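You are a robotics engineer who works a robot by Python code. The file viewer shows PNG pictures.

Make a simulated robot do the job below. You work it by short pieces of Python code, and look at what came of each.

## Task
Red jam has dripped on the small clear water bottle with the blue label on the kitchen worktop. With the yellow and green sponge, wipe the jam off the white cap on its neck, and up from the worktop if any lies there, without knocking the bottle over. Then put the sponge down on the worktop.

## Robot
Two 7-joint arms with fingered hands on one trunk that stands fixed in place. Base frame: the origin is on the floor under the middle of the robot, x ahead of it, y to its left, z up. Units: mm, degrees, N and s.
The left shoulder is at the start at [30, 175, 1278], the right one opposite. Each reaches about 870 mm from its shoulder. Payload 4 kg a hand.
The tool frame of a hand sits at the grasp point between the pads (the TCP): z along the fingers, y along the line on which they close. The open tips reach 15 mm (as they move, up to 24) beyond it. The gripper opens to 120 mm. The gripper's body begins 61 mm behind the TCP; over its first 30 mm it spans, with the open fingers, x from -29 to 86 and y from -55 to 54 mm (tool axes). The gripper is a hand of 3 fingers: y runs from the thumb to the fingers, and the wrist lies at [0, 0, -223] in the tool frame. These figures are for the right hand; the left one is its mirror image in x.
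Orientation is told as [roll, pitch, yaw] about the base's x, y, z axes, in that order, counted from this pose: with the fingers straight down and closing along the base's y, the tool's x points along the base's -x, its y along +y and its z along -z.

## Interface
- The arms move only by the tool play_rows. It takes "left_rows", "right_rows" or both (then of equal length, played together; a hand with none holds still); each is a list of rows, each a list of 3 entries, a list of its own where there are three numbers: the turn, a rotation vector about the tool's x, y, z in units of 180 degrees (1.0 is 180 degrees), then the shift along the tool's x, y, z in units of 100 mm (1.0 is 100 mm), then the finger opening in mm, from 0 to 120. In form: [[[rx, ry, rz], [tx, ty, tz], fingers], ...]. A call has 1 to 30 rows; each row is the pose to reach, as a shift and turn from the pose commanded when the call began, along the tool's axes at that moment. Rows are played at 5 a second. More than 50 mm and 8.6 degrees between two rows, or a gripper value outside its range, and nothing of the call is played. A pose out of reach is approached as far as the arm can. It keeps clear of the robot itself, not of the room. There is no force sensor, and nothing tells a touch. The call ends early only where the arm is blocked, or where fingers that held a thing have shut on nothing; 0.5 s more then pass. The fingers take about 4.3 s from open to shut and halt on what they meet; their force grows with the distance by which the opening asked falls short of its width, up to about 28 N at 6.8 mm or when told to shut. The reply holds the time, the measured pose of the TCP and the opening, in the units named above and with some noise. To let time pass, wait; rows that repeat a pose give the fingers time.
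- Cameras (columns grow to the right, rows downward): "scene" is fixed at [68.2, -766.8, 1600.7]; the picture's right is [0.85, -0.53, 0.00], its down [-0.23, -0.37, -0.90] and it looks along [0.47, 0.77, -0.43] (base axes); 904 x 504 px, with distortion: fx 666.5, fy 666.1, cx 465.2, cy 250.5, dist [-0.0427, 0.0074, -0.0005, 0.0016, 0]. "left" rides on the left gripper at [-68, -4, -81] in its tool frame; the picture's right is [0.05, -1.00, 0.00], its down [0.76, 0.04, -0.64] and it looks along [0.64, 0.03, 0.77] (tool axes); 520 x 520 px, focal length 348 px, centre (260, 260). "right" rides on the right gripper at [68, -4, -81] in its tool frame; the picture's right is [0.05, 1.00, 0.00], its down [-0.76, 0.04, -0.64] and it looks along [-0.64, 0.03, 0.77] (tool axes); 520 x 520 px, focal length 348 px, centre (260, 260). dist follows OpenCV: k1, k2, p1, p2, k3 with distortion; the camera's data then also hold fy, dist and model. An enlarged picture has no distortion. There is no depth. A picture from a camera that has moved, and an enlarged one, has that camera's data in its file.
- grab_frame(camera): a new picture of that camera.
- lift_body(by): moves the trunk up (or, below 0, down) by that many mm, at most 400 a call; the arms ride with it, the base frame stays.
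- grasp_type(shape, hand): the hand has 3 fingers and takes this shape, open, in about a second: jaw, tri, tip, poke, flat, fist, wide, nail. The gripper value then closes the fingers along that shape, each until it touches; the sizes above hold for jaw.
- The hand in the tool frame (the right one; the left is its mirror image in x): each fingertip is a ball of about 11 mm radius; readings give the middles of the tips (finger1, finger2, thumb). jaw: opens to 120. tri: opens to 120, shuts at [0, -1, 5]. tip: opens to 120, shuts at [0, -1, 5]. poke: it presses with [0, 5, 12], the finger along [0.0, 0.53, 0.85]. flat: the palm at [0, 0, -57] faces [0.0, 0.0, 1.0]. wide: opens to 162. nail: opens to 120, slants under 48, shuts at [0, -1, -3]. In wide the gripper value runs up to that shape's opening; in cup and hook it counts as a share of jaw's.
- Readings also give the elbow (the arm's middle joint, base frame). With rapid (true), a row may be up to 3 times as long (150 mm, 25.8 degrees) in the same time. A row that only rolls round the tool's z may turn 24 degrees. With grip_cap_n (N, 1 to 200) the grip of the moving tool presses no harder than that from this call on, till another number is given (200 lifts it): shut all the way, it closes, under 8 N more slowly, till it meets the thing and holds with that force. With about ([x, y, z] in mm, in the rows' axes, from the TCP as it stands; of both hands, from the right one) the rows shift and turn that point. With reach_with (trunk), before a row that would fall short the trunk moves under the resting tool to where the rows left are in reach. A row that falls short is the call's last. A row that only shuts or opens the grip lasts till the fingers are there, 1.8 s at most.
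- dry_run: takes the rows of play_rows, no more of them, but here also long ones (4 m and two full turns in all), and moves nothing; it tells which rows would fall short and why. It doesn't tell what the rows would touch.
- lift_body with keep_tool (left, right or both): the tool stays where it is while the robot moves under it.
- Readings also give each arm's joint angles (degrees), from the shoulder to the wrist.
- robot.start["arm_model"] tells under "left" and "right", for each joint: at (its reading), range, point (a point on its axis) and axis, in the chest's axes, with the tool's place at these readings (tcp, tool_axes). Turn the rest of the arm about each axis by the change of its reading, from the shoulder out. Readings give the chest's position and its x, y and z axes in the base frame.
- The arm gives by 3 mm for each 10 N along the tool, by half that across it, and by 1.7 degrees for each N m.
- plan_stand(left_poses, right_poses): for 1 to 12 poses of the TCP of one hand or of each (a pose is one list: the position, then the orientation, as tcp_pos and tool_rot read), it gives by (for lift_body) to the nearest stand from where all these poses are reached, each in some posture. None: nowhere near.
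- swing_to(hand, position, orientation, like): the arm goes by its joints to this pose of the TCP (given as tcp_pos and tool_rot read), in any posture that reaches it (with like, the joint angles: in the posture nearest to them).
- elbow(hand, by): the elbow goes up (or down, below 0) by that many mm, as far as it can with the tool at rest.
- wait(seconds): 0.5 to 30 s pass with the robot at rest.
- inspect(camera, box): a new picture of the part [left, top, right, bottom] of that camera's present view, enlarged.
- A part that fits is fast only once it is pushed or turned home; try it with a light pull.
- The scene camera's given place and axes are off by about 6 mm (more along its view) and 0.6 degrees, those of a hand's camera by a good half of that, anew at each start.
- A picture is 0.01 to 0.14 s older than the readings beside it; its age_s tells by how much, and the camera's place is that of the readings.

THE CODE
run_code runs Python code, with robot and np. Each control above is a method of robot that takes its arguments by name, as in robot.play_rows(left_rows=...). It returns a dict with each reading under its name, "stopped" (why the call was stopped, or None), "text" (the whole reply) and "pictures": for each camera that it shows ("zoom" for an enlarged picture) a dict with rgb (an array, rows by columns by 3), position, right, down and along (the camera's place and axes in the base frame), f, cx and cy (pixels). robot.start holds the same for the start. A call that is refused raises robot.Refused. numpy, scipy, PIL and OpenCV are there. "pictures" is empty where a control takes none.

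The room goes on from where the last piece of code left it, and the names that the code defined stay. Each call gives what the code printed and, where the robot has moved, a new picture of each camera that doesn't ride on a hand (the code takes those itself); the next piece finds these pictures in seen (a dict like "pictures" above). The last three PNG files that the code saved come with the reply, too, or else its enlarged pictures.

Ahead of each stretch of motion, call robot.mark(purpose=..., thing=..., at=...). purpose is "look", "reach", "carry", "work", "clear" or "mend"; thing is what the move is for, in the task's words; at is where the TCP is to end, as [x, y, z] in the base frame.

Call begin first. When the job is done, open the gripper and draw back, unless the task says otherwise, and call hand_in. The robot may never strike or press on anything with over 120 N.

Request:
begin()

```text
The code runs in /workdir/runs/start0.
clock: 0.0
left_tcp_pos: [424.6, 146.0, 1326.9]
left_tool_rot: [0.0, 0.0, 0.1]
left_grip_width: 119.8
left_shape: jaw
left_fingertips: [[-15.5, 71.6, 5.0], [15.2, 70.7, 4.3], [0.1, -72.6, 3.2]]
left_joint angles: [-18.8, 13.1, -2.0, 96.9, -19.2, 76.9, 112.4]
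left_elbow: [134.6, 251.2, 1584.0]
right_tcp_pos: [404.3, -505.4, 1316.2]
right_tool_rot: [0.0, 0.0, 0.0]
right_grip_width: 120.0
right_shape: jaw
right_fingertips: [[15.5, 70.3, 4.9], [-14.8, 70.0, 4.8], [-0.5, -72.0, 3.2]]
right_joint angles: [21.5, 16.7, -12.5, 71.0, -13.3, 81.6, -122.4]
right_elbow: [146.8, -331.6, 1548.0]
trunk travel left (down, up): [-340.0, 200.0]
chest position: [0.2, -1.2, 1278.2]
chest axes: [[1.0, 0.0002, -0.0003], [-0.0002, 1.0, 0.0], [0.0003, 0.0, 1.0]]
at 0 s; pictures: scene
```

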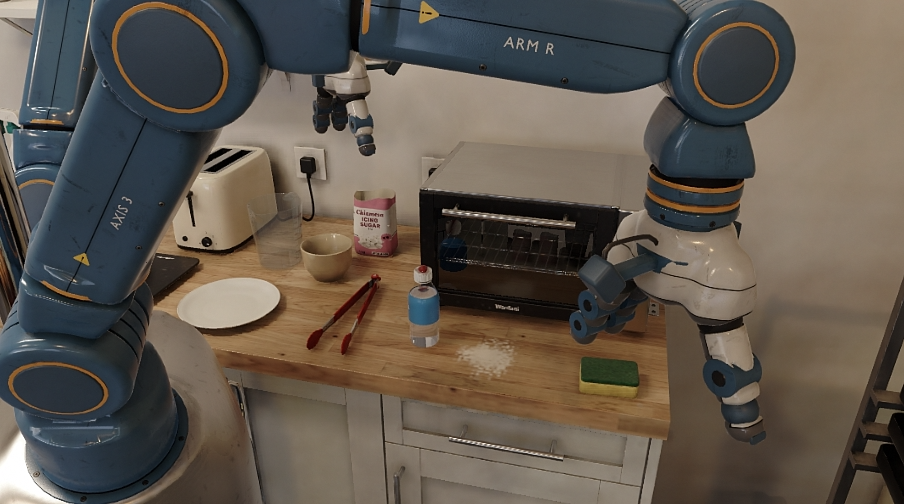

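```python
from PIL import Image
import json
def save(p,n):
    Image.fromarray(np.asarray(p['rgb']).astype(np.uint8)).save(n)
print({k:v for k,v in robot.start.items() if k not in('pictures',)})
r=robot.inspect(camera='scene',box=[370,245,550,385]); z1=r['pictures']['zoom']; save(z1,'z1.png')
print({k:v for k,v in z1.items() if k!='rgb'}, z1['rgb'].shape)
r=robot.grab_frame(camera='left'); L0=r['pictures']['left']; save(L0,'l0.png')
print({k:v for k,v in L0.items() if k!='rgb'})
r=robot.grab_frame(camera='right'); R0=r['pictures']['right']; save(R0,'r0.png')
print({k:v for k,v in R0.items() if k!='rgb'})
S0=robot.start['pictures']['scene']
print({k:v for k,v in S0.items() if k!='rgb'})
```

```text
{'stopped': None, 'text': 'clock: 0.0\nleft_tcp_pos: [424.6, 146.0, 1326.9]\nleft_tool_rot: [0.0, 0.0, 0.1]\nleft_grip_width: 119.8\nleft_shape: jaw\nleft_fingertips: [[-15.5, 71.6, 5.0], [15.2, 70.7, 4.3], [0.1, -72.6, 3.2]]\nleft_joint angles: [-18.8, 13.1, -2.0, 96.9, -19.2, 76.9, 112.4]\nleft_elbow: [134.6, 251.2, 1584.0]\nright_tcp_pos: [404.3, -505.4, 1316.2]\nright_tool_rot: [0.0, 0.0, 0.0]\nright_grip_width: 120.0\nright_shape: jaw\nright_fingertips: [[15.5, 70.3, 4.9], [-14.8, 70.0, 4.8], [-0.5, -72.0, 3.2]]\nright_joint angles: [21.5, 16.7, -12.5, 71.0, -13.3, 81.6, -122.4]\nright_elbow: [146.8, -331.6, 1548.0]\ntrunk travel left (down, up): [-340.0, 200.0]\nchest position: [0.2, -1.2, 1278.2]\nchest axes: [[1.0, 0.0002, -0.0003], [-0.0002, 1.0, 0.0], [0.0003, 0.0, 1.0]]', 'clock': 0.0, 'left_tcp_pos': [424.6, 146.0, 1326.9], 'left_tool_rot': [0.0, 0.0, 0.1], 'left_grip_width': 119.8, 'left_shape': 'jaw', 'left_fingertips': [[-15.5, 71.6, 5.0], [15.2, 70.7, 4.3], [0.1, -72.6, 3.2]], 'left_joint angles': [-18.8, 13.1, -2.0, 96.9, -19.2, 76.9, 112.4], 'left_elbow': [134.6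, 251.2, 1584.0], 'right_tcp_pos': [404.3, -505.4, 1316.2], 'right_tool_rot': [0.0, 0.0, 0.0], 'right_grip_width': 120.0, 'right_shape': 'jaw', 'right_fingertips': [[15.5, 70.3, 4.9], [-14.8, 70.0, 4.8], [-0.5, -72.0, 3.2]], 'right_joint angles': [21.5, 16.7, -12.5, 71.0, -13.3, 81.6, -122.4], 'right_elbow': [146.8, -331.6, 1548.0], 'trunk travel left (down, up)': [-340.0, 200.0], 'chest position': [0.2, -1.2, 1278.2], 'chest axes': [[1.0, 0.0002, -0.0003], [-0.0002, 1.0, 0.0], [0.0003, 0.0, 1.0]], 'arm_model': {'left': {'at': [-18.81, 13.06, -1.96, 96.87, -19.23, 76.87, 112.42], 'range': [[-129.0, 129.0], [-84.0, 118.0], [-147.0, 147.0], [2.0, 147.0], [-164.0, 164.0], [-115.0, 115.0], [-172.0, 172.0]], 'point': [[29.6, 120.2, -150.1], [29.6, 175.0, 0.2], [50.9, 201.5, 94.1], [134.3, 251.1, 308.9], [234.4, 222.6, 319.7], [422.5, 145.1, 272.3], [422.5, 145.1, 202.3]], 'axis': [[-0.0003, 0.3429, 0.9394], [0.3226, 0.8892, -0.3245], [-0.2137, -0.2656, -0.9401], [0.2908, 0.9014, -0.3207], [-0.9004, 0.3712, 0.2269], [0.3812, 0.9245, 0.0001], [-0.0003, 0.0, 1.0]], 'slides': [False, False, False, False, False, False, False], 'tcp': [422.6, 145.1, 49.7], 'tool_axes': [[-1.0, -0.0002, -0.0003], [-0.0002, 1.0, 0.0], [0.0003, 0.0, -1.0]]}, 'right': {'at': [21.5, 16.74, -12.48, 71.01, -13.26, 81.65, -122.45], 'range': [[-129.0, 129.0], [-84.0, 118.0], [-147.0, 147.0], [2.0, 147.0], [-164.0, 164.0], [-115.0, 115.0], [-172.0, 172.0]], 'point': [[29.6, -120.1, -150.1], [29.6, -175.0, 0.2], [56.3, -217.7, 86.4], [147.2, -332.2, 271.4], [229.1, -394.1, 291.8], [403.5, -505.0, 261.5], [403.5, -505.0, 191.5]], 'axis': [[0.0003, 0.3429, -0.9394], [0.3664, 0.874, 0.3191], [0.2677, -0.4275, 0.8635], [0.5503, 0.8035, 0.2272], [0.835, -0.5309, -0.1449], [0.5366, 0.8438, 0.0002], [0.0004, 0.0, -1.0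]], 'slides': [False, False, False, False, False, False, False], 'tcp': [403.6, -505.0, 38.9], 'tool_axes': [[-1.0, 0.0001, -0.0004], [0.0001, 1.0, 0.0], [0.0004, 0.0, -1.0]]}}}
{'position': array([  68.2, -766.8, 1600.7]), 'right': array([ 0.8501, -0.5267,  0.    ]), 'down': array([-0.2287, -0.3691, -0.9008]), 'along': array([ 0.4744,  0.7657, -0.4342]), 'f': 2401.0, 'cx': 471.1, 'cy': 19.9, 'age_s': 0.018} (506, 904, 3)
{'position': array([ 491.5,  140.9, 1406.2]), 'right': array([-5.300e-02, -9.986e-01,  5.000e-04]), 'down': array([-0.7647,  0.0409,  0.6431]), 'along': array([-0.6423,  0.0337, -0.7658]), 'f': 347.9, 'cx': 260.0, 'cy': 260.0, 'age_s': 0.03}
{'position': array([ 337. , -507.8, 1399. ]), 'right': array([-5.510e-02,  9.985e-01,  1.000e-04]), 'down': array([0.765 , 0.0422, 0.6426]), 'along': array([ 0.6416,  0.0355, -0.7662]), 'f': 347.9, 'cx': 260.0, 'cy': 260.0, 'age_s': 0.014}
{'position': array([  68.2, -766.8, 1600.7]), 'right': array([ 0.8501, -0.5267,  0.    ]), 'down': array([-0.2287, -0.3691, -0.9008]), 'along': array([ 0.4744,  0.7657, -0.4342]), 'f': 666.5, 'cx': 465.2, 'cy': 250.5, 'fy': 666.1, 'dist': array([-0.0427,  0.0074, -0.0005,  0.0016,  0.    ]), 'model': 'radial', 'age_s': 0.018}
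at 0 s; pictures: z1.png, l0.png, r0.png
```

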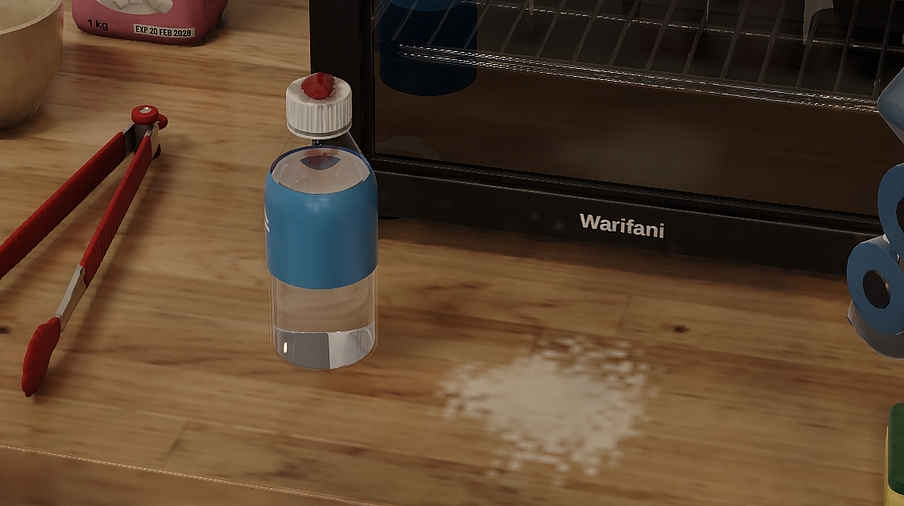

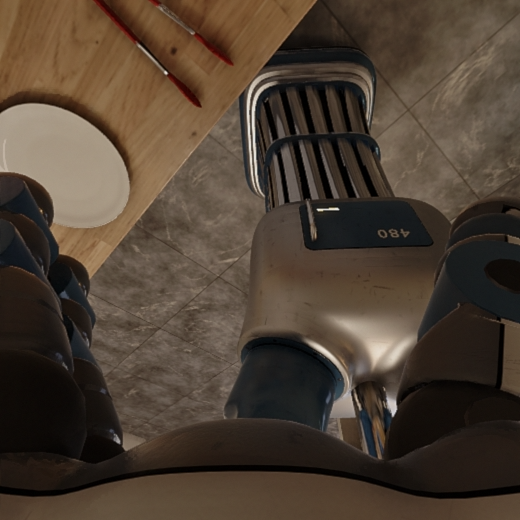

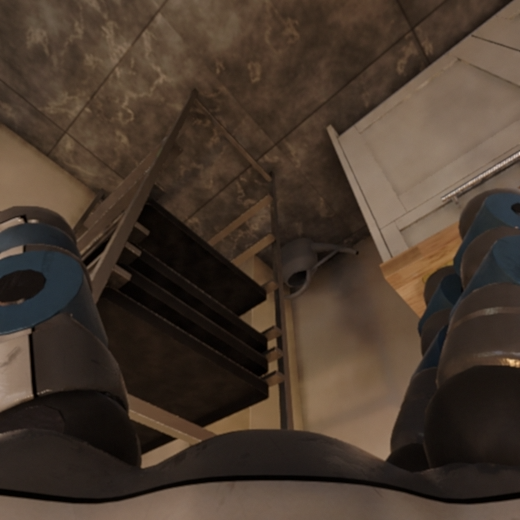

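```python
import cv2
def ray(p,u,v):
    f=p['f']; fy=p.get('fy',f)
    if 'dist' in p:
        K=np.array([[f,0,p['cx']],[0,fy,p['cy']],[0,0,1.]])
        x,y=cv2.undistortPoints(np.array([[[u,v]]],float),K,np.array(p['dist'],float))[0,0]
    else: x,y=(u-p['cx'])/f,(v-p['cy'])/fy
    d=np.array(p['right'])*x+np.array(p['down'])*y+np.array(p['along'])
    return np.array(p['position'],float),d/np.linalg.norm(d)
def onz(p,u,v,z):
    o,d=ray(p,u,v); return o+d*(z-o[2])/d[2]
def tri(*obs):
    A=np.zeros((3,3));b=np.zeros(3);rs=[ray(*o) for o in obs]
    for o,d in rs:
        M=np.eye(3)-np.outer(d,d);A+=M;b+=M@o
    X=np.linalg.solve(A,b)
    return X,[float(np.linalg.norm(np.cross(X-o,d))) for o,d in rs]
def proj(p,X):
    X=np.array(X,float)-np.array(p['position']);z=X@np.array(p['along']);x=X@np.array(p['right'])/z;y=X@np.array(p['down'])/z
    if 'dist' in p:
        k1,k2,p1,p2,k3=p['dist'];r2=x*x+y*y;c=1+k1*r2+k2*r2*r2
        x,y=x*c+2*p1*x*y+p2*(r2+2*x*x),y*c+p1*(r2+2*y*y)+2*p2*x*y
    return np.array([p['cx']+p['f']*x,p['cy']+p.get('fy',p['f'])*y])
np.set_printoptions(precision=1,suppress=True)
def zoom(cam,box,n):
    p=robot.inspect(camera=cam,box=box)['pictures']['zoom']; save(p,n); return p
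z2=zoom('scene',[545,330,700,450],'z2.png')
z3=zoom('scene',[270,260,420,370],'z3.png')
z4=zoom('left',[130,0,290,160],'z4.png')
for z in (z2,z3,z4): print({k:v for k,v in z.items() if k!='rgb'}, z['rgb'].shape)
```

```text
{'position': array([  68.2, -766.8, 1600.7]), 'right': array([ 0.9, -0.5,  0. ]), 'down': array([-0.2, -0.4, -0.9]), 'along': array([ 0.5,  0.8, -0.4]), 'f': 2774.3, 'cx': -206.4, 'cy': -331.7, 'age_s': 0.018} (506, 904, 3)
{'position': array([  68.2, -766.8, 1600.7]), 'right': array([ 0.9, -0.5,  0. ]), 'down': array([-0.2, -0.4, -0.9]), 'along': array([ 0.5,  0.8, -0.4]), 'f': 3047.4, 'cx': 1004.6, 'cy': -43.7, 'age_s': 0.018} (506, 904, 3)
{'position': array([ 491.5,  140.9, 1406.2]), 'right': array([-0.1, -1. ,  0. ]), 'down': array([-0.8,  0. ,  0.6]), 'along': array([-0.6,  0. , -0.8]), 'f': 1130.6, 'cx': 422.5, 'cy': 845.0, 'age_s': 0.03} (520, 520, 3)
at 0 s; pictures: z2.png, z3.png, z4.png
```

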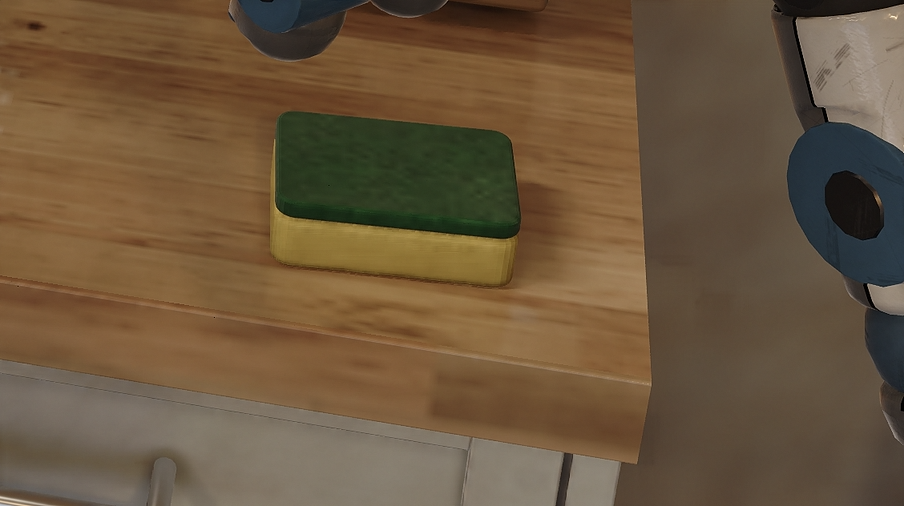

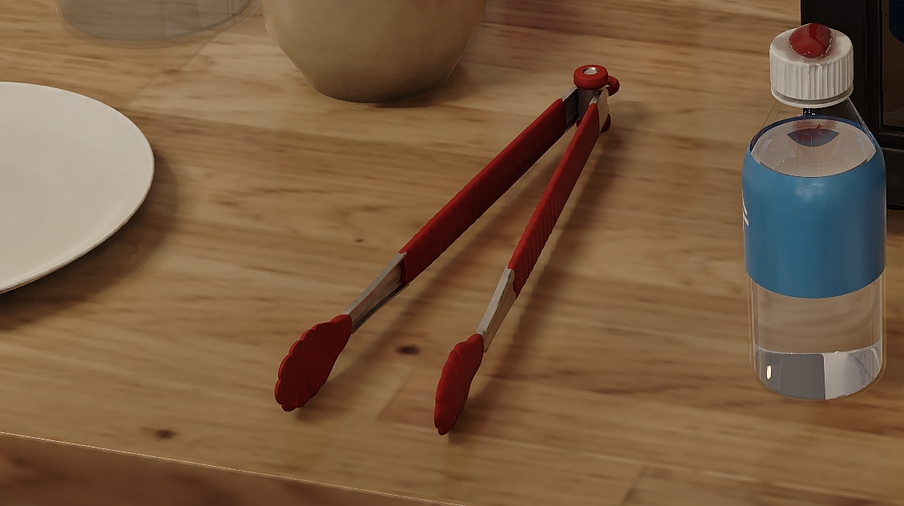

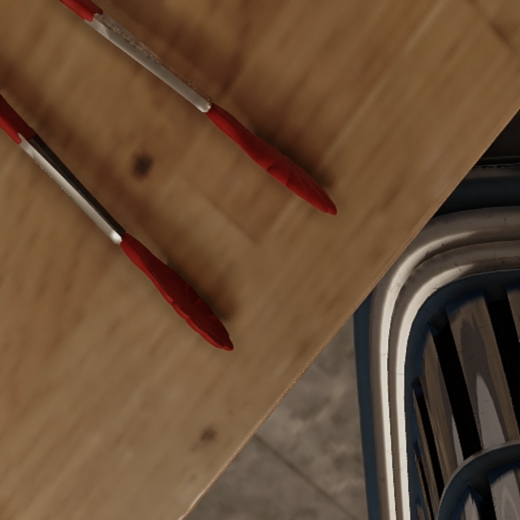

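```python
print(tri((z3,408,350),(z4,142,165)))
print(tri((z3,164,433),(z4,208,435)))
z5=zoom('right',[340,200,480,340],'z5.png')
z6=zoom('scene',[395,255,455,300],'z6.png')
```

```text
(array([416.7, 251.7, 916.2]), [3.1449342833584035, 3.144934283358553])
(array([313.8, 245.1, 916. ]), [3.807360599873849, 3.807360599873911])
at 0 s; pictures: z5.png, z6.png
```

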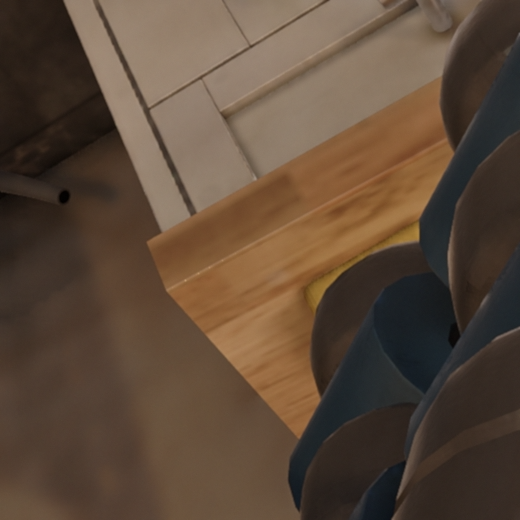

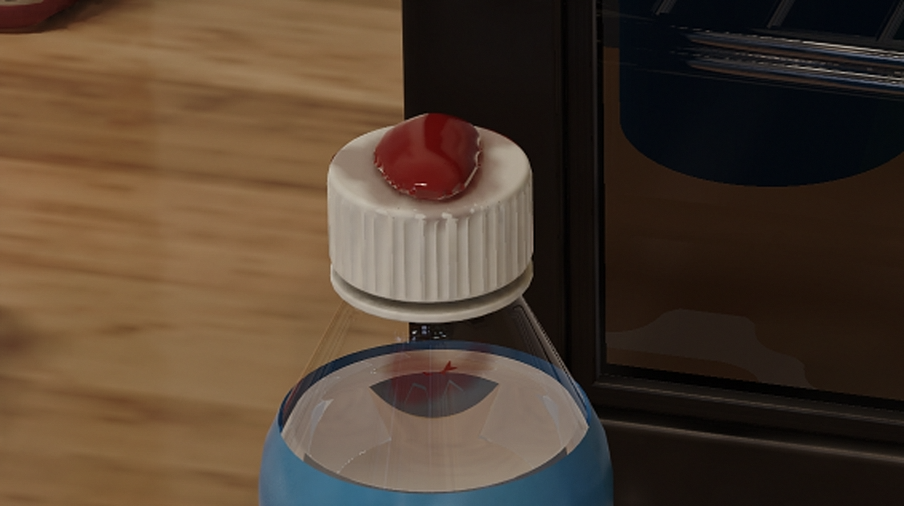

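```python
print('corner',tri((z2,651,383),(z5,168,289)))
print('corner low',tri((z2,637,463),(z5,147,243)))
for H in (905,916):
    print('H',H)
    print('edge',onz(z2,651,383,H),onz(z2,0,277,H),onz(z3,0,433,H))
    print('sponge bottom',onz(z2,272,263,H),onz(z2,511,288,H))
    print('sponge top',[onz(z2,u,v,H+30) for u,v in [(277,110),(512,132),(521,226),(277,204)]])
    print('bottle bottom front',onz(z1,325,368,H),'centre',onz(z1,325,342,H))
    print('oven',onz(S0,422,303,H),onz(S0,570,323,H))
    print('spill',onz(S0,487,357,H))
    print('tongs',onz(z3,443,432,H),onz(z3,600,130,H),'bowl',onz(S0,327,272,H),'sugar',onz(S0,375,255,H))
    c=onz(z1,325,342,H)
    for nm,(u,v) in dict(captop=(319,91),capbot=(320,124),labtop=(321,170),labbot=(324,262)).items():
        o,d=ray(z1,u,v); t=((c-o)[:2]@d[:2])/(d[:2]@d[:2]); X=o+t*d; print(nm,X, 'mm/px',(X-o)@z1['along']/z1['f'])
```

```text
corner (array([ 765.6, -247.6,  919.4]), [3.049785772670691, 3.04978577267084])
corner low (array([ 769.4, -245.7,  878.3]), [3.9804667022737146, 3.980466702273582])
H 905
edge [ 776.4 -236.5  905. ] [604.9 -56.  905. ] [259.8 299.6 905. ]
sponge bottom [ 702.5 -106.1  905. ] [ 772.4 -167.8  905. ]
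sponge top [array([743.7, -57.8, 935. ]), array([ 815.3, -120.6,  935. ]), array([ 772.9, -168. ,  935. ]), array([ 701.3, -107.1,  935. ])]
bottle bottom front [548.  149.9 905. ] centre [559.5 171.  905. ]
oven [620.6 294.5 905. ] [830.4  72.9 905. ]
spill [628.2  62.4 905. ]
tongs [409.5 207.7 905. ] [567.5 400.4 905. ] bowl [503.9 529.3 905. ] sugar [633.3 551.9 905. ]
captop [ 560.3  170.6 1052.5] mm/px 0.4953220846763692
capbot [ 560.3  170.6 1034. ] mm/px 0.49867358842102005
labtop [ 560.1  170.7 1007.7] mm/px 0.5034151219956183
labbot [560.2 170.7 953.7] mm/px 0.5131914783262674
H 916
edge [ 765.2 -244.9  916. ] [596.4 -67.3 916. ] [256.8 282.8 916. ]
sponge bottom [ 692.5 -116.5  916. ] [ 761.2 -177.3  916. ]
sponge top [array([732.5, -69.5, 946. ]), array([ 803. , -131.3,  946. ]), array([ 761.2, -177.9,  946. ]), array([ 690.8, -118. ,  946. ])]
bottle bottom front [540.4 135.4 916. ] centre [551.8 156.2 916. ]
oven [611.9 277.7 916. ] [818.3  59.6 916. ]
spill [619.3  49.3 916. ]
tongs [404.2 192.3 916. ] [559.6 381.9 916. ] bowl [497.  508.8 916. ] sugar [624.4 531.  916. ]
captop [ 552.6  155.8 1061.2] mm/px 0.48749034264468877
capbot [ 552.6  155.8 1043. ] mm/px 0.490788854379578
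labtop [ 552.4  155.9 1017.1] mm/px 0.49545541760873923
labbot [552.4 155.9 963.9] mm/px 0.505077195932148
at 0 s; pictures: none, as the robot has not moved
```

```python
from scipy.spatial.transform import Rotation as Rot, Slerp
R00=np.diag([-1.,1,-1])
def RM(rpy): return Rot.from_euler('xyz',rpy,degrees=True).as_matrix()@R00
def RPY(R): return Rot.from_matrix(R@R00.T).as_euler('xyz',degrees=True)
cmd={h:(np.array(robot.start[h+'_tcp_pos'],float),RM(robot.start[h+'_tool_rot']),120.) for h in('left','right')}
def torows(h,poses):
    p0,R0_,_=cmd[h]; rows=[]
    for p,R,g in poses:
        rows.append([(Rot.from_matrix(R0_.T@R).as_rotvec()/np.pi).tolist(),((R0_.T@(np.array(p)-p0))/100).tolist(),float(g)])
    return rows
z7=zoom('scene',[385,305,475,360],'z7.png')
z8=zoom('scene',[405,180,625,330],'z8.png')
z9=zoom('scene',[408,260,438,290],'z9.png')
for yaw in (0,20,40):
  for pitch in (-85,-78):
    R=RM([0,pitch,yaw]); g=np.array([552,156,968.])
    ps=[(g-R[:,2]*120+[0,0,60],R,120),(g,R,120)]
    r=robot.dry_run(left_rows=torows('left',ps)); print(yaw,pitch,r['text'])
print(r.keys())
```

```text
0 -85 left hand would fall short: row 1, 2 (row 1: joint 4 at its end (1 is at the shoulder); short by 140.0 mm and 41.0 degrees; another posture of the arm reaches the last pose; with reach_with the robot looks for a place from which the rows are in reach)
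left fingertips at the last pose, as now bent (base frame): [[557.0, 226.0, 983.0], [554.0, 226.0, 954.0], [553.0, 83.0, 969.0]]
0 -78 left hand would fall short: row 1, 2 (row 1: joint 4 at its end (1 is at the shoulder); short by 119.0 mm and 34.0 degrees; another posture of the arm reaches the last pose; with reach_with the robot looks for a place from which the rows are in reach)
left fingertips at the last pose, as now bent (base frame): [[559.0, 226.0, 983.0], [552.0, 226.0, 953.0], [553.0, 83.0, 968.0]]
20 -85 left hand would fall short: row 1 (row 1: joint 4 at its end (1 is at the shoulder); short by 112.0 mm and 34.0 degrees; another posture of the arm reaches the last pose; with reach_with the robot looks for a place from which the rows are in reach)
left fingertips at the last pose, as now bent (base frame): [[532.0, 224.0, 983.0], [530.0, 223.0, 954.0], [578.0, 88.0, 969.0]]
20 -78 every row is in reach
left fingertips at the last pose, as now bent (base frame): [[534.0, 224.0, 983.0], [528.0, 222.0, 953.0], [578.0, 88.0, 968.0]]
40 -85 left hand would fall short: row 1 (row 1: the arm would meet the robot's body; short by 73.0 mm and 23.0 degrees; another posture of the arm reaches the last pose; with reach_with the robot looks for a place from which the rows are in reach)
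left fingertips at the last pose, as now bent (base frame): [[510.0, 213.0, 983.0], [508.0, 212.0, 954.0], [599.0, 102.0, 969.0]]
40 -78 left hand would fall short: row 1 (row 1: the arm would meet the other arm; short by 50.0 mm and 16.0 degrees; another posture of the arm reaches the last pose; with reach_with the robot looks for a place from which the rows are in reach)
left fingertips at the last pose, as now bent (base frame): [[511.0, 214.0, 983.0], [506.0, 210.0, 953.0], [599.0, 102.0, 968.0]]
dict_keys(['stopped', 'text', 'left hand would fall short', 'left fingertips at the last pose, as now bent (base frame)', 'pictures'])
at 0 s; pictures: scene, z7.png, z8.png, z9.png
```

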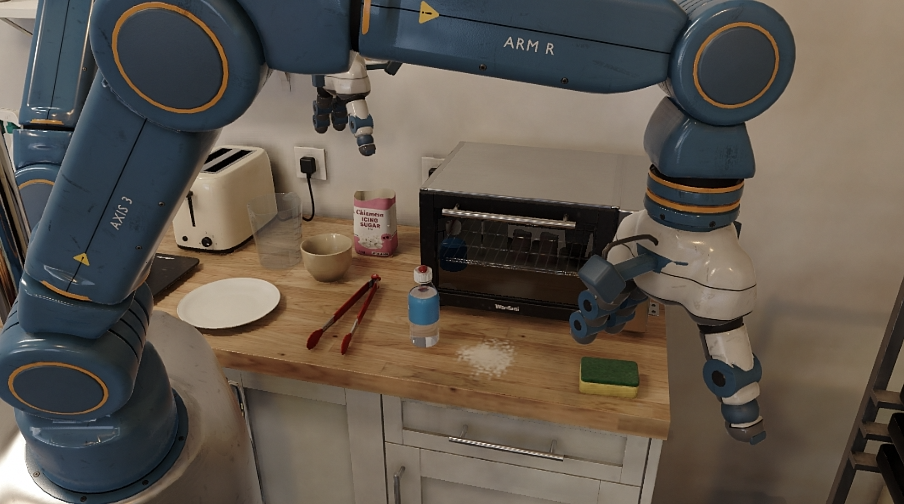

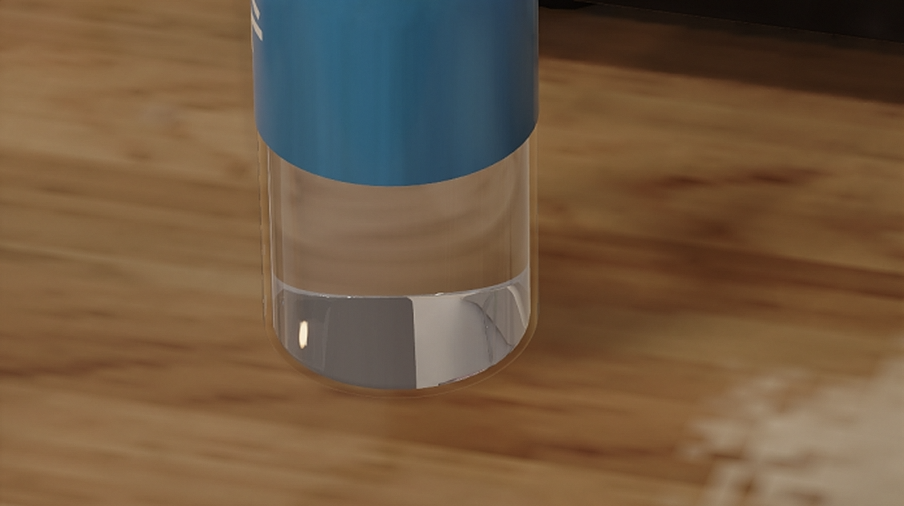

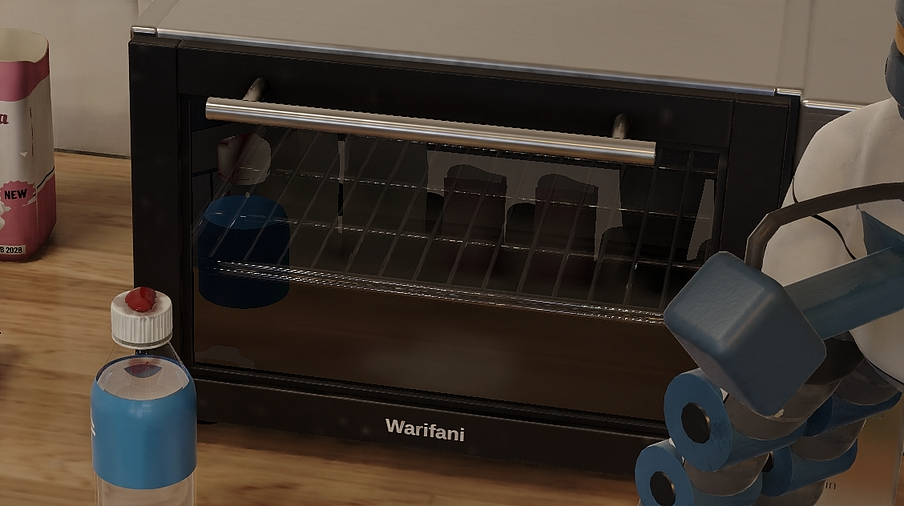

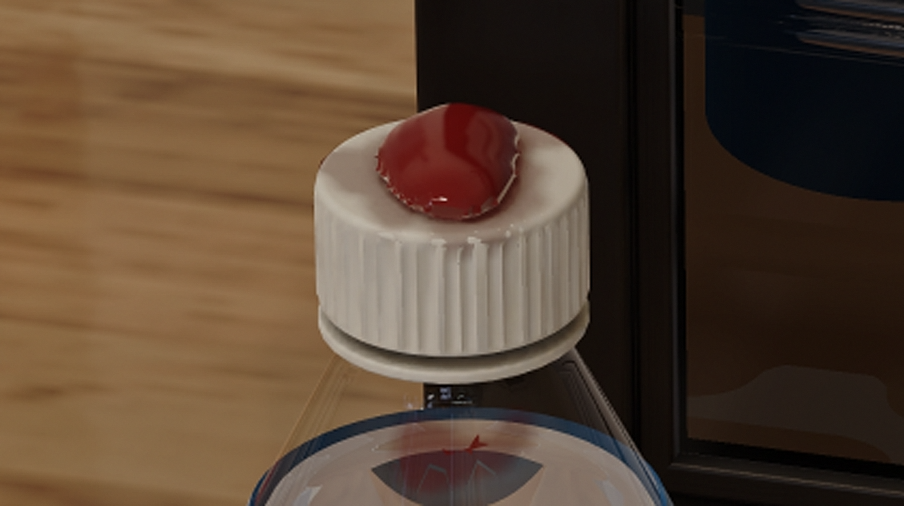

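```python
def zoomavg(cam,box,n,k=4,gain=1.,gamma=1.):
    ps=[robot.inspect(camera=cam,box=box)['pictures']['zoom'] for _ in range(k)]
    a=np.mean([p['rgb'].astype(float) for p in ps],0)
    a=255*np.clip(a*gain/255,0,1)**gamma
    Image.fromarray(a.astype(np.uint8)).save(n); return ps[0]
za=zoomavg('scene',[425,210,485,250],'za.png',gain=4)
zb=zoomavg('scene',[410,215,520,300],'zb.png',gain=4)
```

```text
at 0 s; pictures: za.png, zb.png
```

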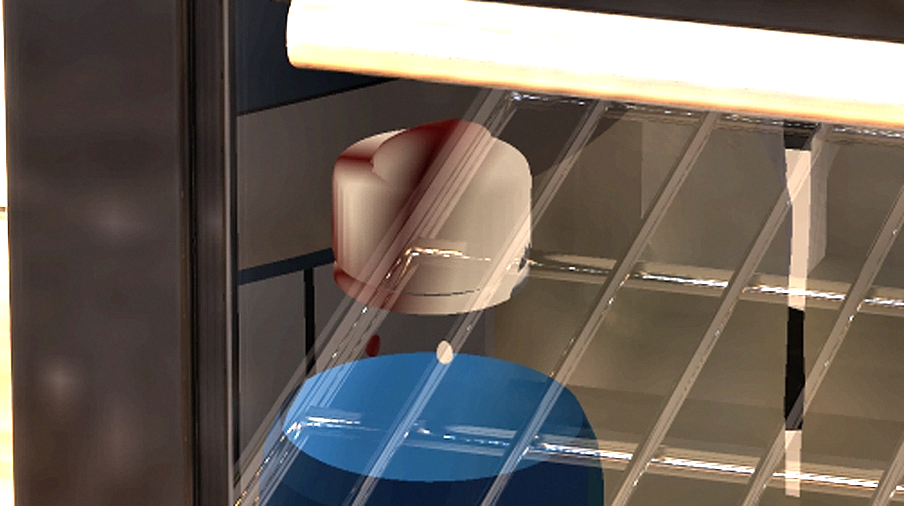

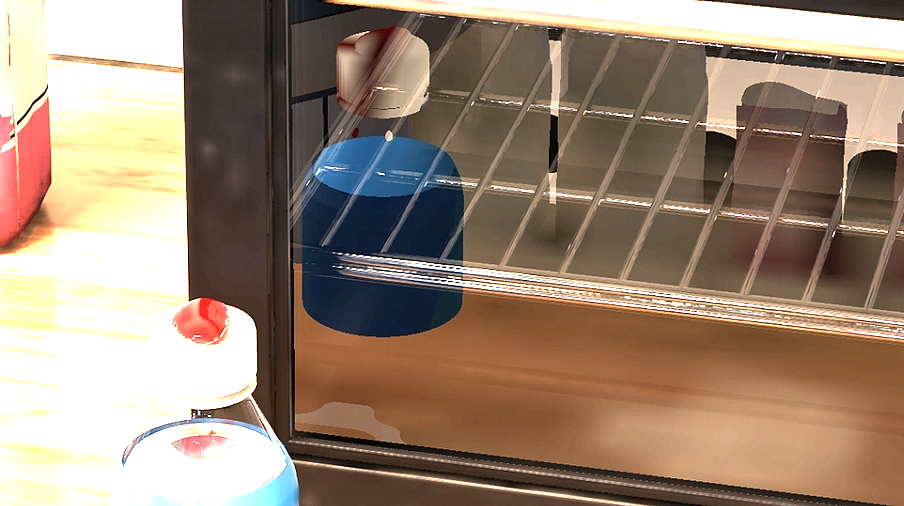

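```python
H=917.
nrm=np.array([0.72,0.694,0]); tng=np.array([-0.694,0.72,0])
def onplane(p,u,v,P,n):
    o,d=ray(p,u,v); return o+d*((np.array(P)-o)@n)/(d@n)
A=onz(z8,200,420,H+10);B=onz(z8,640,478,H+10);print('oven low edge',A,B)
e=(B-A)/np.linalg.norm(B-A); on=np.array([-e[1],e[0],0]);print(on*100)
for nm,(u,v),off in [('topL',(133,30),0),('topR',(800,92),0),('handleL',(207,108),35),('handleR',(655,153),35),('postL',(260,85),0)]:
    X=onplane(z8,u,v,A-on*off,on); print(nm,X,'n,t from bottle',(X-[552,156,0])@nrm,(X-[552,156,0])@tng)
sc=np.array([746,-125,H]); sa=np.array([np.cos(np.radians(-41)),np.sin(np.radians(-41)),0])
for t in (28,32,35,38,42):
    R=RM([0,-t,-41]); p=sc-sa*18+[0,0,22]-R[:,2]*12
    for h in('left','right'):
        r=robot.plan_stand(**{h+'_poses':[list(p)+[0,-t,-41]]}); print(t,h,p,r['text'])
```

```text
oven low edge [631.4 236.3 927. ] [810.8  49.1 927. ]
[72.2 69.2  0. ]
topL [ 607.7  261.  1169. ] n,t from bottle 113.0073449240451 36.927189073994526
topR [ 855.8    2.1 1168.6] n,t from bottle 111.9398704987217 -321.615430675734
handleL [ 618.4  199.3 1142.2] n,t from bottle 77.85208236164708 -14.958595039551707
handleR [ 783.2   27.3 1141.9] n,t from bottle 77.14282705210181 -253.1828098058576
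postL [ 657.5  209.1 1143.8] n,t from bottle 112.79310233899189 -35.032471864664956
28 left [ 728.2 -109.5  949.6] by: None
28 right [ 728.2 -109.5  949.6] by: None
32 left [ 727.6 -109.   949.2] by: None
32 right [ 727.6 -109.   949.2] by: None
35 left [ 727.2 -108.7  948.8] by: None
35 right [ 727.2 -108.7  948.8] by: None
38 left [ 726.8 -108.3  948.5] by: None
38 right [ 726.8 -108.3  948.5] by: None
42 left [ 726.4 -107.9  947.9] by: None
42 right [ 726.4 -107.9  947.9] by: -100.0
at 0 s; pictures: scene
```

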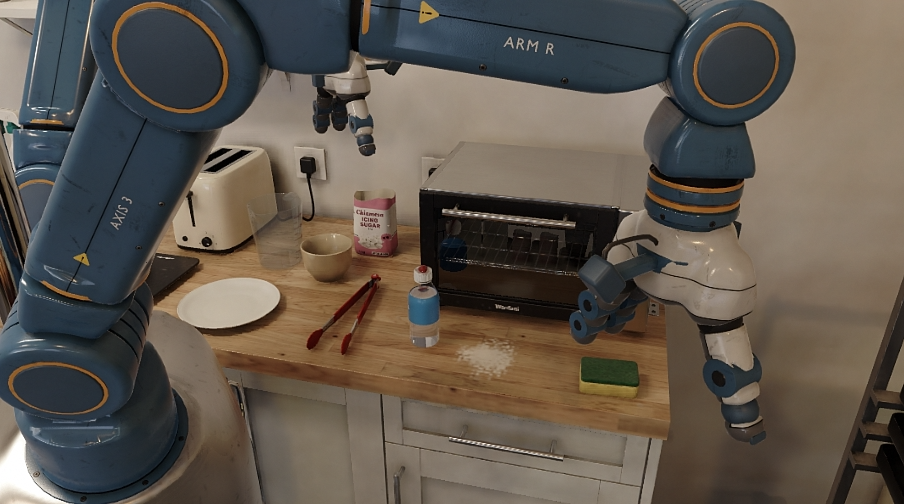

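```python
AM=robot.start['arm_model']
def fk(h,q,chest=np.array([0,0,1278.])):
    m=AM[h]; R=np.eye(3); t=np.zeros(3); pts=[]
    for i in range(7):
        P=np.array(m['point'][i]);a=np.array(m['axis'][i]);a=a/np.linalg.norm(a)
        pts.append(R@P+t+chest)
        Ri=Rot.from_rotvec(a*np.radians(q[i]-m['at'][i])).as_matrix()
        t=t+R@(P-Ri@P); R=R@Ri
    return R@np.array(m['tcp'])+t+chest, R@np.array(m['tool_axes']).T, np.array(pts)
for q4 in (2,10,15,20,25,30,40,50):
    q=np.array(AM['left']['at']);q[3]=q4;p,R,pts=fk('left',q);print(q4,np.linalg.norm(pts[5]-pts[1]))
for t in (35,38,42,46,50,55):
  for h in('left','right'):
    R=RM([0,-t,-41]); p=sc-sa*20+[0,0,22]-R[:,2]*12
    w=p-R[:,2]*223; dz=1278-w[2]
    r=robot.dry_run(**{h+'_rows':torows(h,[(p+[0,0,dz],R,120)])})
    sh=np.array([30,175 if h=='left' else -175])
    print(t,h,round(dz),round(np.linalg.norm(w[:2]-sh)),r['text'].split('\n')[0][:250], robot.plan_stand(**{h+'_poses':[list(p)+[0,-t,-41]]})['text'])
```

```text
2 641.0985740465336
10 643.7851658462868
15 643.8742514903695
20 642.7396081492393
25 640.3834058921263
30 636.8101513206734
40 626.0421413997875
50 610.5179493836731
35 left 146 631 every row is in reach by: None
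35 right 146 618 every row is in reach by: None
38 left 154 622 every row is in reach by: None
38 right 154 612 every row is in reach by: None
42 left 164 611 every row is in reach by: -200.0
42 right 164 606 every row is in reach by: -100.0
46 left 176 600 every row is in reach by: -100.0
46 right 176 599 every row is in reach by: -100.0
50 left 188 590 every row is in reach by: -200.0
50 right 188 593 every row is in reach by: -200.0
55 left 204 578 every row is in reach by: -200.0
55 right 204 587 every row is in reach by: -200.0
at 0 s; pictures: scene
```

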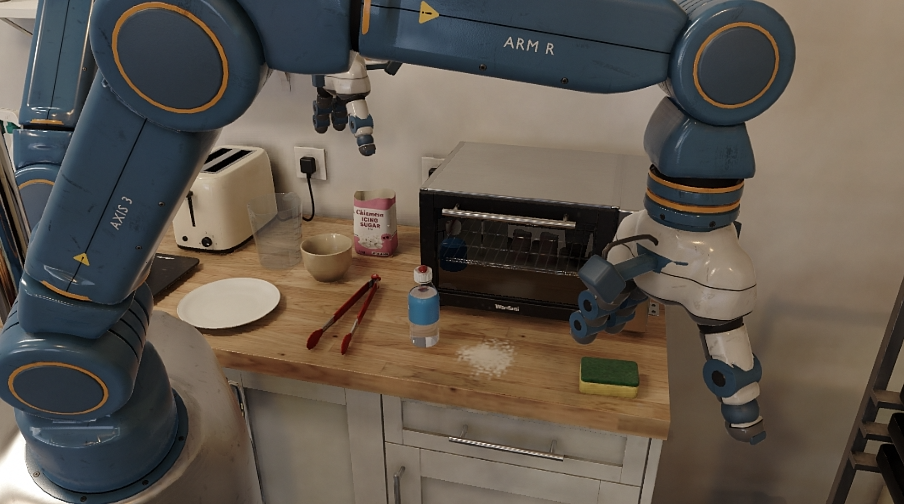

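```python
from scipy.interpolate import CubicSpline
from scipy.spatial.transform import RotationSpline
def path(h,wps,n=None,step=32.,astep=6.,ease=True):
    """smooth path through waypoints (pos,rpy or R,grip)"""
    P=[cmd[h][0]]+[np.array(w[0],float) for w in wps]
    Rs=[cmd[h][1]]+[(np.array(w[1]) if np.ndim(w[1])==2 else RM(w[1])) for w in wps]
    G=[cmd[h][2]]+[w[2] for w in wps]
    s=[0]
    for i in range(1,len(P)):
        s.append(s[-1]+max(np.linalg.norm(P[i]-P[i-1])/step,np.degrees(Rot.from_matrix(Rs[i-1].T@Rs[i]).magnitude())/astep,1e-3))
    if n is None: n=max(2,int(np.ceil(s[-1]*(1.25 if ease else 1))))
    u=np.arange(1,n+1)/n
    if ease: u=0.45*u+0.55*(3*u*u-2*u**3)
    u=np.clip(u*s[-1],0,s[-1])
    cs=CubicSpline(s,np.array(P),bc_type='natural'); rs=RotationSpline(s,Rot.from_matrix(np.array(Rs)))
    return [(cs(x),rs(x).as_matrix(),float(np.interp(x,s,G))) for x in u]
last={}
def report(r,hs=('left','right')):
    print('clock',r.get('clock'),'stopped',r['stopped'],'chest',r.get('chest position'))
    for h in hs:
        if h+'_tcp_pos' in r:
            print(h,r[h+'_tcp_pos'],r[h+'_tool_rot'],'w',r[h+'_grip_width'],'err',np.array(r[h+'_tcp_pos'])-cmd[h][0],'q',r[h+'_joint angles'],'elbow',r[h+'_elbow'],'tips',r[h+'_fingertips'])
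def play(left=None,right=None,quiet=False,**kw):
    a={}
    if left: a['left_rows']=torows('left',left)
    if right: a['right_rows']=torows('right',right)
    r=robot.play_rows(**a,**kw)
    if left: cmd['left']=(np.array(left[-1][0]),left[-1][1],left[-1][2])
    if right: cmd['right']=(np.array(right[-1][0]),right[-1][1],right[-1][2])
    last.update(r)
    if not quiet or r['stopped']: report(r)
    if r['stopped'] or 'short' in r['text']: print(r['text'])
    return r
def dry(left=None,right=None):
    a={}
    if left: a['left_rows']=torows('left',left)
    if right: a['right_rows']=torows('right',right)
    t=robot.dry_run(**a)['text']; print(t); return 'every row is in reach' in t
def grab(cam,n=None):
    r=robot.grab_frame(camera=cam); p=r['pictures'][cam]
    if n: save(p,n)
    return p
robot.mark(purpose='reach',thing='yellow and green sponge',at=[725,-107,949])
r=robot.lift_body(by=-125); print(r['text'])
for h in cmd: cmd[h]=(cmd[h][0]+[0,0,-125],cmd[h][1],120.)
report(r)
pl=path('left',[([535,55,1165],[0,-22,-24],112)])
if dry(left=pl):
    play(left=pl); L1=grab('left','l1.png')
```

```text
clock: 2.1
left_tcp_pos: [423.2, 146.1, 1203.4]
left_tool_rot: [0.0, 0.0, 0.1]
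left_grip_width: 119.8
left_shape: jaw
left_fingertips: [[-15.5, 71.6, 5.0], [15.2, 70.7, 4.3], [0.1, -72.6, 3.2]]
left_joint angles: [-18.5, 13.1, -1.5, 96.8, -19.3, 76.9, 112.5]
left_elbow: [134.8, 251.6, 1462.2]
right_tcp_pos: [405.8, -505.5, 1192.4]
right_tool_rot: [0.0, 0.0, 0.0]
right_grip_width: 120.0
right_shape: jaw
right_fingertips: [[15.5, 70.3, 4.9], [-14.8, 70.0, 4.8], [-0.5, -72.0, 3.2]]
right_joint angles: [21.6, 16.8, -12.2, 70.9, -13.3, 81.7, -122.4]
right_elbow: [146.5, -332.3, 1423.7]
trunk travel left (down, up): [-215.0, 325.0]
chest position: [0.6, -0.2, 1154.2]
chest axes: [[1.0, 0.0002, -0.0001], [-0.0002, 1.0, -0.0001], [0.0001, 0.0001, 1.0]]
clock 2.1 stopped None chest [0.6, -0.2, 1154.2]
left [423.2, 146.1, 1203.4] [0.0, 0.0, 0.1] w 119.8 err [-1.4  0.1  1.5] q [-18.5, 13.1, -1.5, 96.8, -19.3, 76.9, 112.5] elbow [134.8, 251.6, 1462.2] tips [[-15.5, 71.6, 5.0], [15.2, 70.7, 4.3], [0.1, -72.6, 3.2]]
right [405.8, -505.5, 1192.4] [0.0, 0.0, 0.0] w 120.0 err [ 1.5 -0.1  1.2] q [21.6, 16.8, -12.2, 70.9, -13.3, 81.7, -122.4] elbow [146.5, -332.3, 1423.7] tips [[15.5, 70.3, 4.9], [-14.8, 70.0, 4.8], [-0.5, -72.0, 3.2]]
every row is in reach
left fingertips at the last pose, as now bent (base frame): [[577.0, 112.0, 1167.0], [551.0, 124.0, 1156.0], [505.0, -12.0, 1163.0]]
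clock 4.1 stopped None chest [0.7, -0.2, 1154.1]
left [531.8, 53.8, 1164.0] [0.0, -21.9, -24.1] w 112.3 err [-3.2 -1.2 -1. ] q [-18.0, 23.8, 2.9, 94.6, -23.9, 48.6, 96.8] elbow [187.7, 223.3, 1447.9] tips [[-14.9, 65.8, 4.9], [14.6, 66.2, 5.1], [-0.5, -68.2, 3.2]]
right [404.5, -505.2, 1191.5] [0.0, 0.0, 0.0] w 120.0 err [0.2 0.2 0.3] q [21.6, 16.7, -12.2, 71.1, -13.4, 81.6, -122.4] elbow [146.5, -332.3, 1423.7] tips [[15.5, 70.3, 4.9], [-14.8, 70.0, 4.8], [-0.5, -72.0, 3.2]]
at 4 s; pictures: scene, l1.png
```

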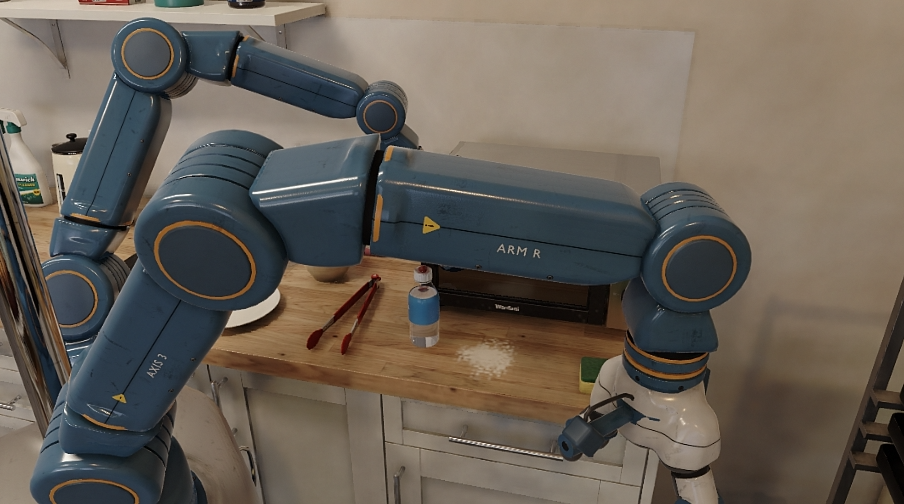

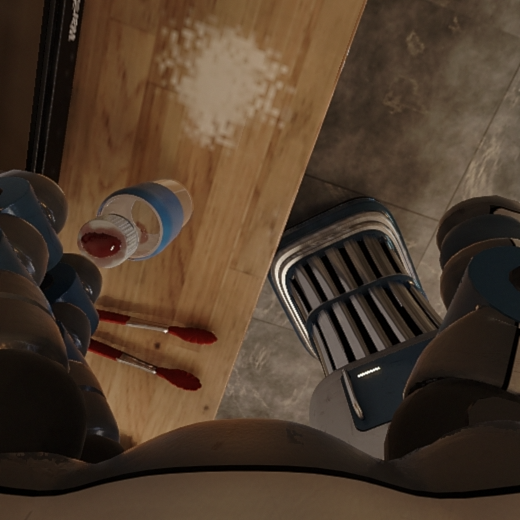

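```python
l1a=zoomavg('left',[60,200,150,290],'a.png',gain=1.8)
l1b=zoomavg('left',[20,120,240,340],'b.png',gain=1.8)
print({k:v for k,v in l1a.items() if k!='rgb'})
print(grab('left')['position'],L1['position'])
```

```text
{'position': array([ 559.8,   36.4, 1265.5]), 'right': array([-0.5, -0.9, -0. ]), 'down': array([-0.8,  0.4,  0.3]), 'along': array([-0.3,  0.2, -0.9]), 'f': 2009.9, 'cx': 1155.6, 'cy': 346.7, 'age_s': 0.045}
[ 559.8   36.4 1265.5] [ 559.8   36.4 1265.5]
at 4 s; pictures: a.png, b.png
```

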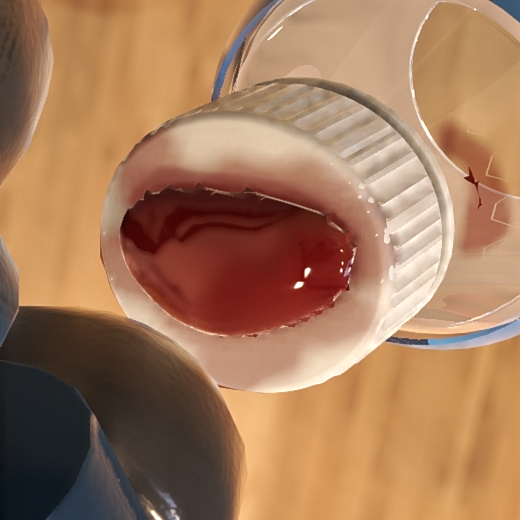

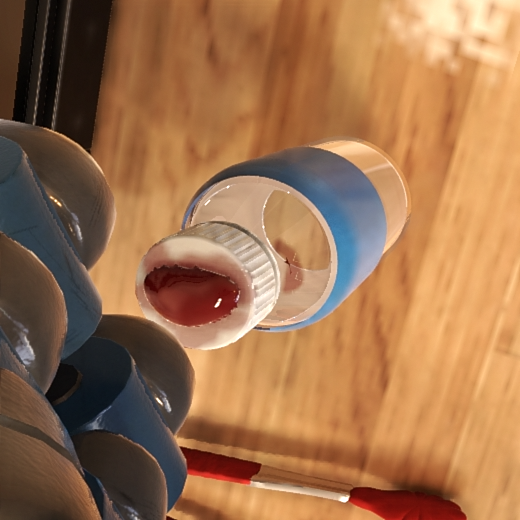

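```python
print(tri((l1a,246,252),(z9,452,178)))
print(onz(l1b,358,198,917), onz(l1a,246,252,1061))
sa=np.array([np.cos(np.radians(-41)),np.sin(np.radians(-41)),0])
Rg=RM([0,-35,-41]); pg=sc-sa*20+[0,0,22]-Rg[:,2]*12
pre=pg+[-14,12,75]
print(pg,pre)
pl=path('left',[([640,-35,1105],[0,-32,-36],104),(pre,Rg,100)])
if dry(left=pl):
    play(left=pl); L2=grab('left','l2.png')
```

```text
(array([ 553.1,  153.4, 1061.8]), [1.7383396760091963, 1.738339676009288])
[553.5 147.4 917. ] [ 554.4  152.5 1061. ]
[ 725.7 -107.4  948.8] [ 711.7  -95.4 1023.8]
every row is in reach
left fingertips at the last pose, as now bent (base frame): [[765.0, -57.0, 1029.0], [746.0, -41.0, 1012.0], [666.0, -149.0, 1022.0]]
clock 6.8 stopped None chest [0.8, -0.3, 1154.1]
left [709.0, -97.8, 1023.7] [0.1, -34.8, -41.0] w 99.9 err [-2.7 -2.4 -0.1] q [-14.3, 69.1, 11.4, 47.2, -21.7, 39.8, 74.1] elbow [341.4, 121.7, 1264.8] tips [[-14.8, 60.9, 5.2], [15.5, 61.3, 5.6], [0.4, -62.3, 3.2]]
right [404.6, -505.3, 1191.5] [0.0, 0.0, 0.0] w 120.0 err [0.3 0.1 0.3] q [21.6, 16.7, -12.2, 71.1, -13.4, 81.6, -122.3] elbow [146.5, -332.3, 1423.7] tips [[15.5, 70.3, 4.9], [-14.8, 70.0, 4.8], [-0.5, -72.0, 3.2]]
at 7 s; pictures: scene, l2.png
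```

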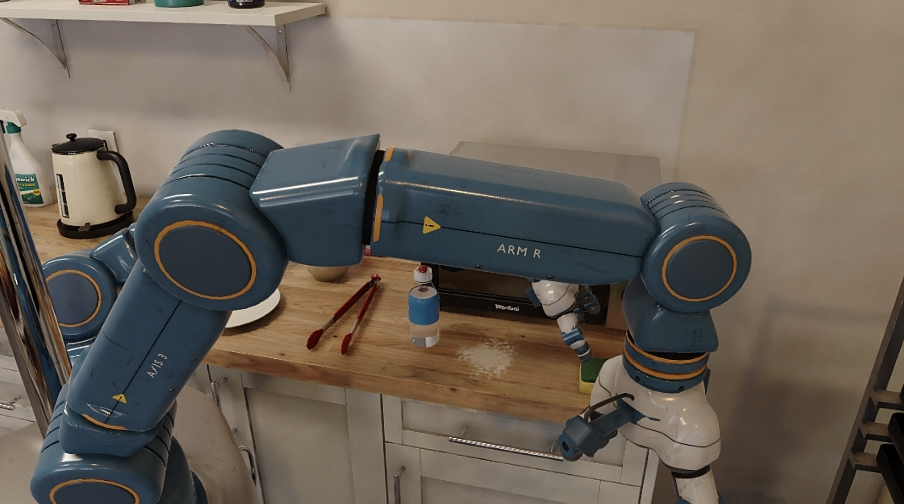

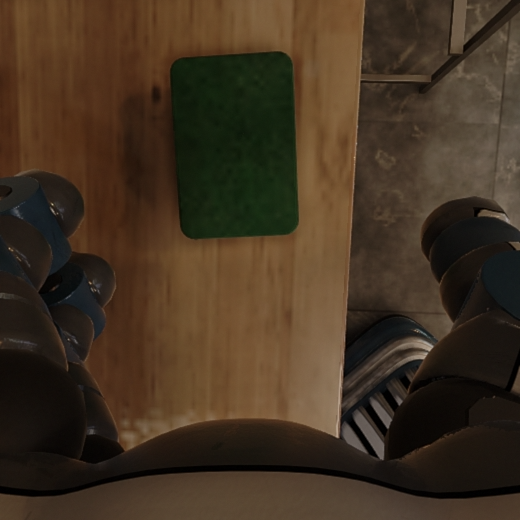

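```python
l2a=zoomavg('left',[120,35,340,255],'a.png',gain=2)
cs_l=[(180,240),(170,58),(292,51),(299,234)]   # near-left, far-left, far-right, near-right
cs_s=[(279,110),(512,132),(522,227),(276,204)]
for a,b in zip(cs_l,cs_s): print(tri((L2,*a),(z2,*b)))
for z in (944,947,950):
    C=np.array([onz(L2,u,v,z) for u,v in cs_l]); d=(C[1]+C[2]-C[0]-C[3])/2; w=(C[0]+C[1]-C[2]-C[3])/2
    print(z,C.mean(0),np.linalg.norm(d),np.linalg.norm(w),np.degrees(np.arctan2(d[1],d[0])))
# worktop height by matching the wood grain between left views
def ortho(p,z,x0,x1,y0,y1,res=1.):
    xs=np.arange(x0,x1,res);ys=np.arange(y0,y1,res);X,Y=np.meshgrid(xs,ys)
    D=np.stack([X,Y,np.full_like(X,z,dtype=float)],-1)-p['position']
    zz=D@p['along'];u=p['cx']+p['f']*(D@p['right'])/zz;v=p['cy']+p['f']*(D@p['down'])/zz
    return cv2.remap(p['rgb'].astype(np.float32),(u-.5).astype(np.float32),(v-.5).astype(np.float32),cv2.INTER_LINEAR)
for z in (911,914,917,920,923):
    print(z,[round(float(onz(p,u,v,z)@nrm),1) for p,u,v in [(L0,317,1),(L0,100,267),(L1,366,1),(L1,215,418),(L2,365,1),(L2,338,430),(z5,168,289),(z2,651,383),(z3,0,433)]])
print(tri((L0,201,106),(L1,201,386)),tri((L0,233,65),(L1,217,339)))
```

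```text
(array([740.6, -65.6, 940.2]), [2.3306118683243175, 2.330611868324177])
(array([ 809.1, -128.7,  943.4]), [2.3844860631782905, 2.384486063178107])
(array([ 768.3, -175.5,  942.3]), [2.621591373405647, 2.621591373406094])
(array([ 697.9, -114.4,  940.4]), [3.007513942158035, 3.007513942158043])
944 [ 755.8 -122.7  944. ] 92.50133150939511 62.864188004742594 -41.148058132775944
947 [ 755.1 -122.4  947. ] 91.00049865634921 61.84421740434118 -41.14805813277595
950 [ 754.4 -122.2  950. ] 89.4996658033033 60.82424680393981 -41.14805813277597
911 [384.0, 377.2, 387.5, 381.7, 390.0, 388.4, 390.3, 387.3, 387.4]
914 [384.4, 377.6, 387.8, 382.1, 390.7, 389.1, 387.2, 383.5, 383.6]
917 [384.8, 378.1, 388.2, 382.5, 391.4, 389.8, 384.1, 379.7, 379.9]
920 [385.2, 378.5, 388.5, 382.9, 392.0, 390.5, 381.1, 375.9, 376.1]
923 [385.6, 379.0, 388.8, 383.3, 392.7, 391.2, 378.0, 372.1, 372.3]
(array([356.9, 224.8, 927.8]), [0.42645749146185763, 0.4264574914616752]) (array([401.9, 178.4, 925.6]), [0.21417999793706932, 0.21417999793700349])
at 7 s; pictures: a.png
```

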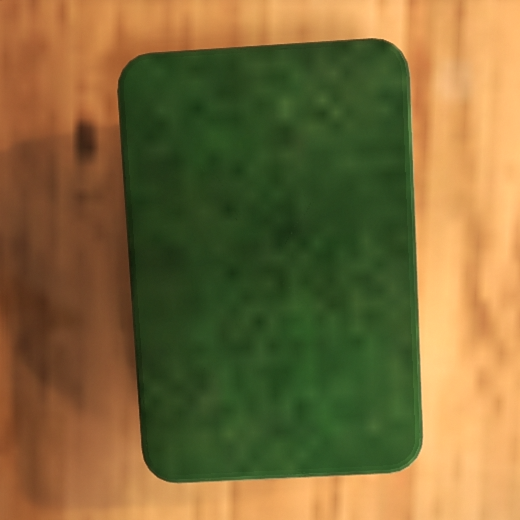

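```python
L2z=zoomavg('left',[0,0,520,520],'tmp.png',k=4)
def orthoNT(p,z,n0=370,n1=640,t0=-720,t1=60):
    T,N=np.meshgrid(np.arange(t0,t1,1.),np.arange(n0,n1,1.))
    D=N[...,None]*nrm+T[...,None]*tng+np.array([0,0,z])-p['position']
    zz=D@p['along'];u=p['cx']+p['f']*(D@p['right'])/zz;v=p['cy']+p['f']*(D@p['down'])/zz
    return cv2.remap(p['rgb'].astype(np.float32),(u-.5).astype(np.float32),(v-.5).astype(np.float32),cv2.INTER_LINEAR)
Os={k:orthoNT(p,914) for k,p in dict(z1=z1,z2=z2,z3=z3,L0=L0,L1=L1,L2=L2).items()}
sA=np.where(Os['z1']>0,Os['z1'],np.where(Os['z2']>0,Os['z2'],Os['z3']))
im=np.vstack([sA,np.where(Os['L2']>0,Os['L2'],Os['L0']),Os['L1']])
Image.fromarray(np.clip(im*1.6,0,255).astype(np.uint8)).resize((1170,1215)).save('o.png')
import os; os.remove('tmp.png')
```

```text
at 7 s; pictures: o.png
```

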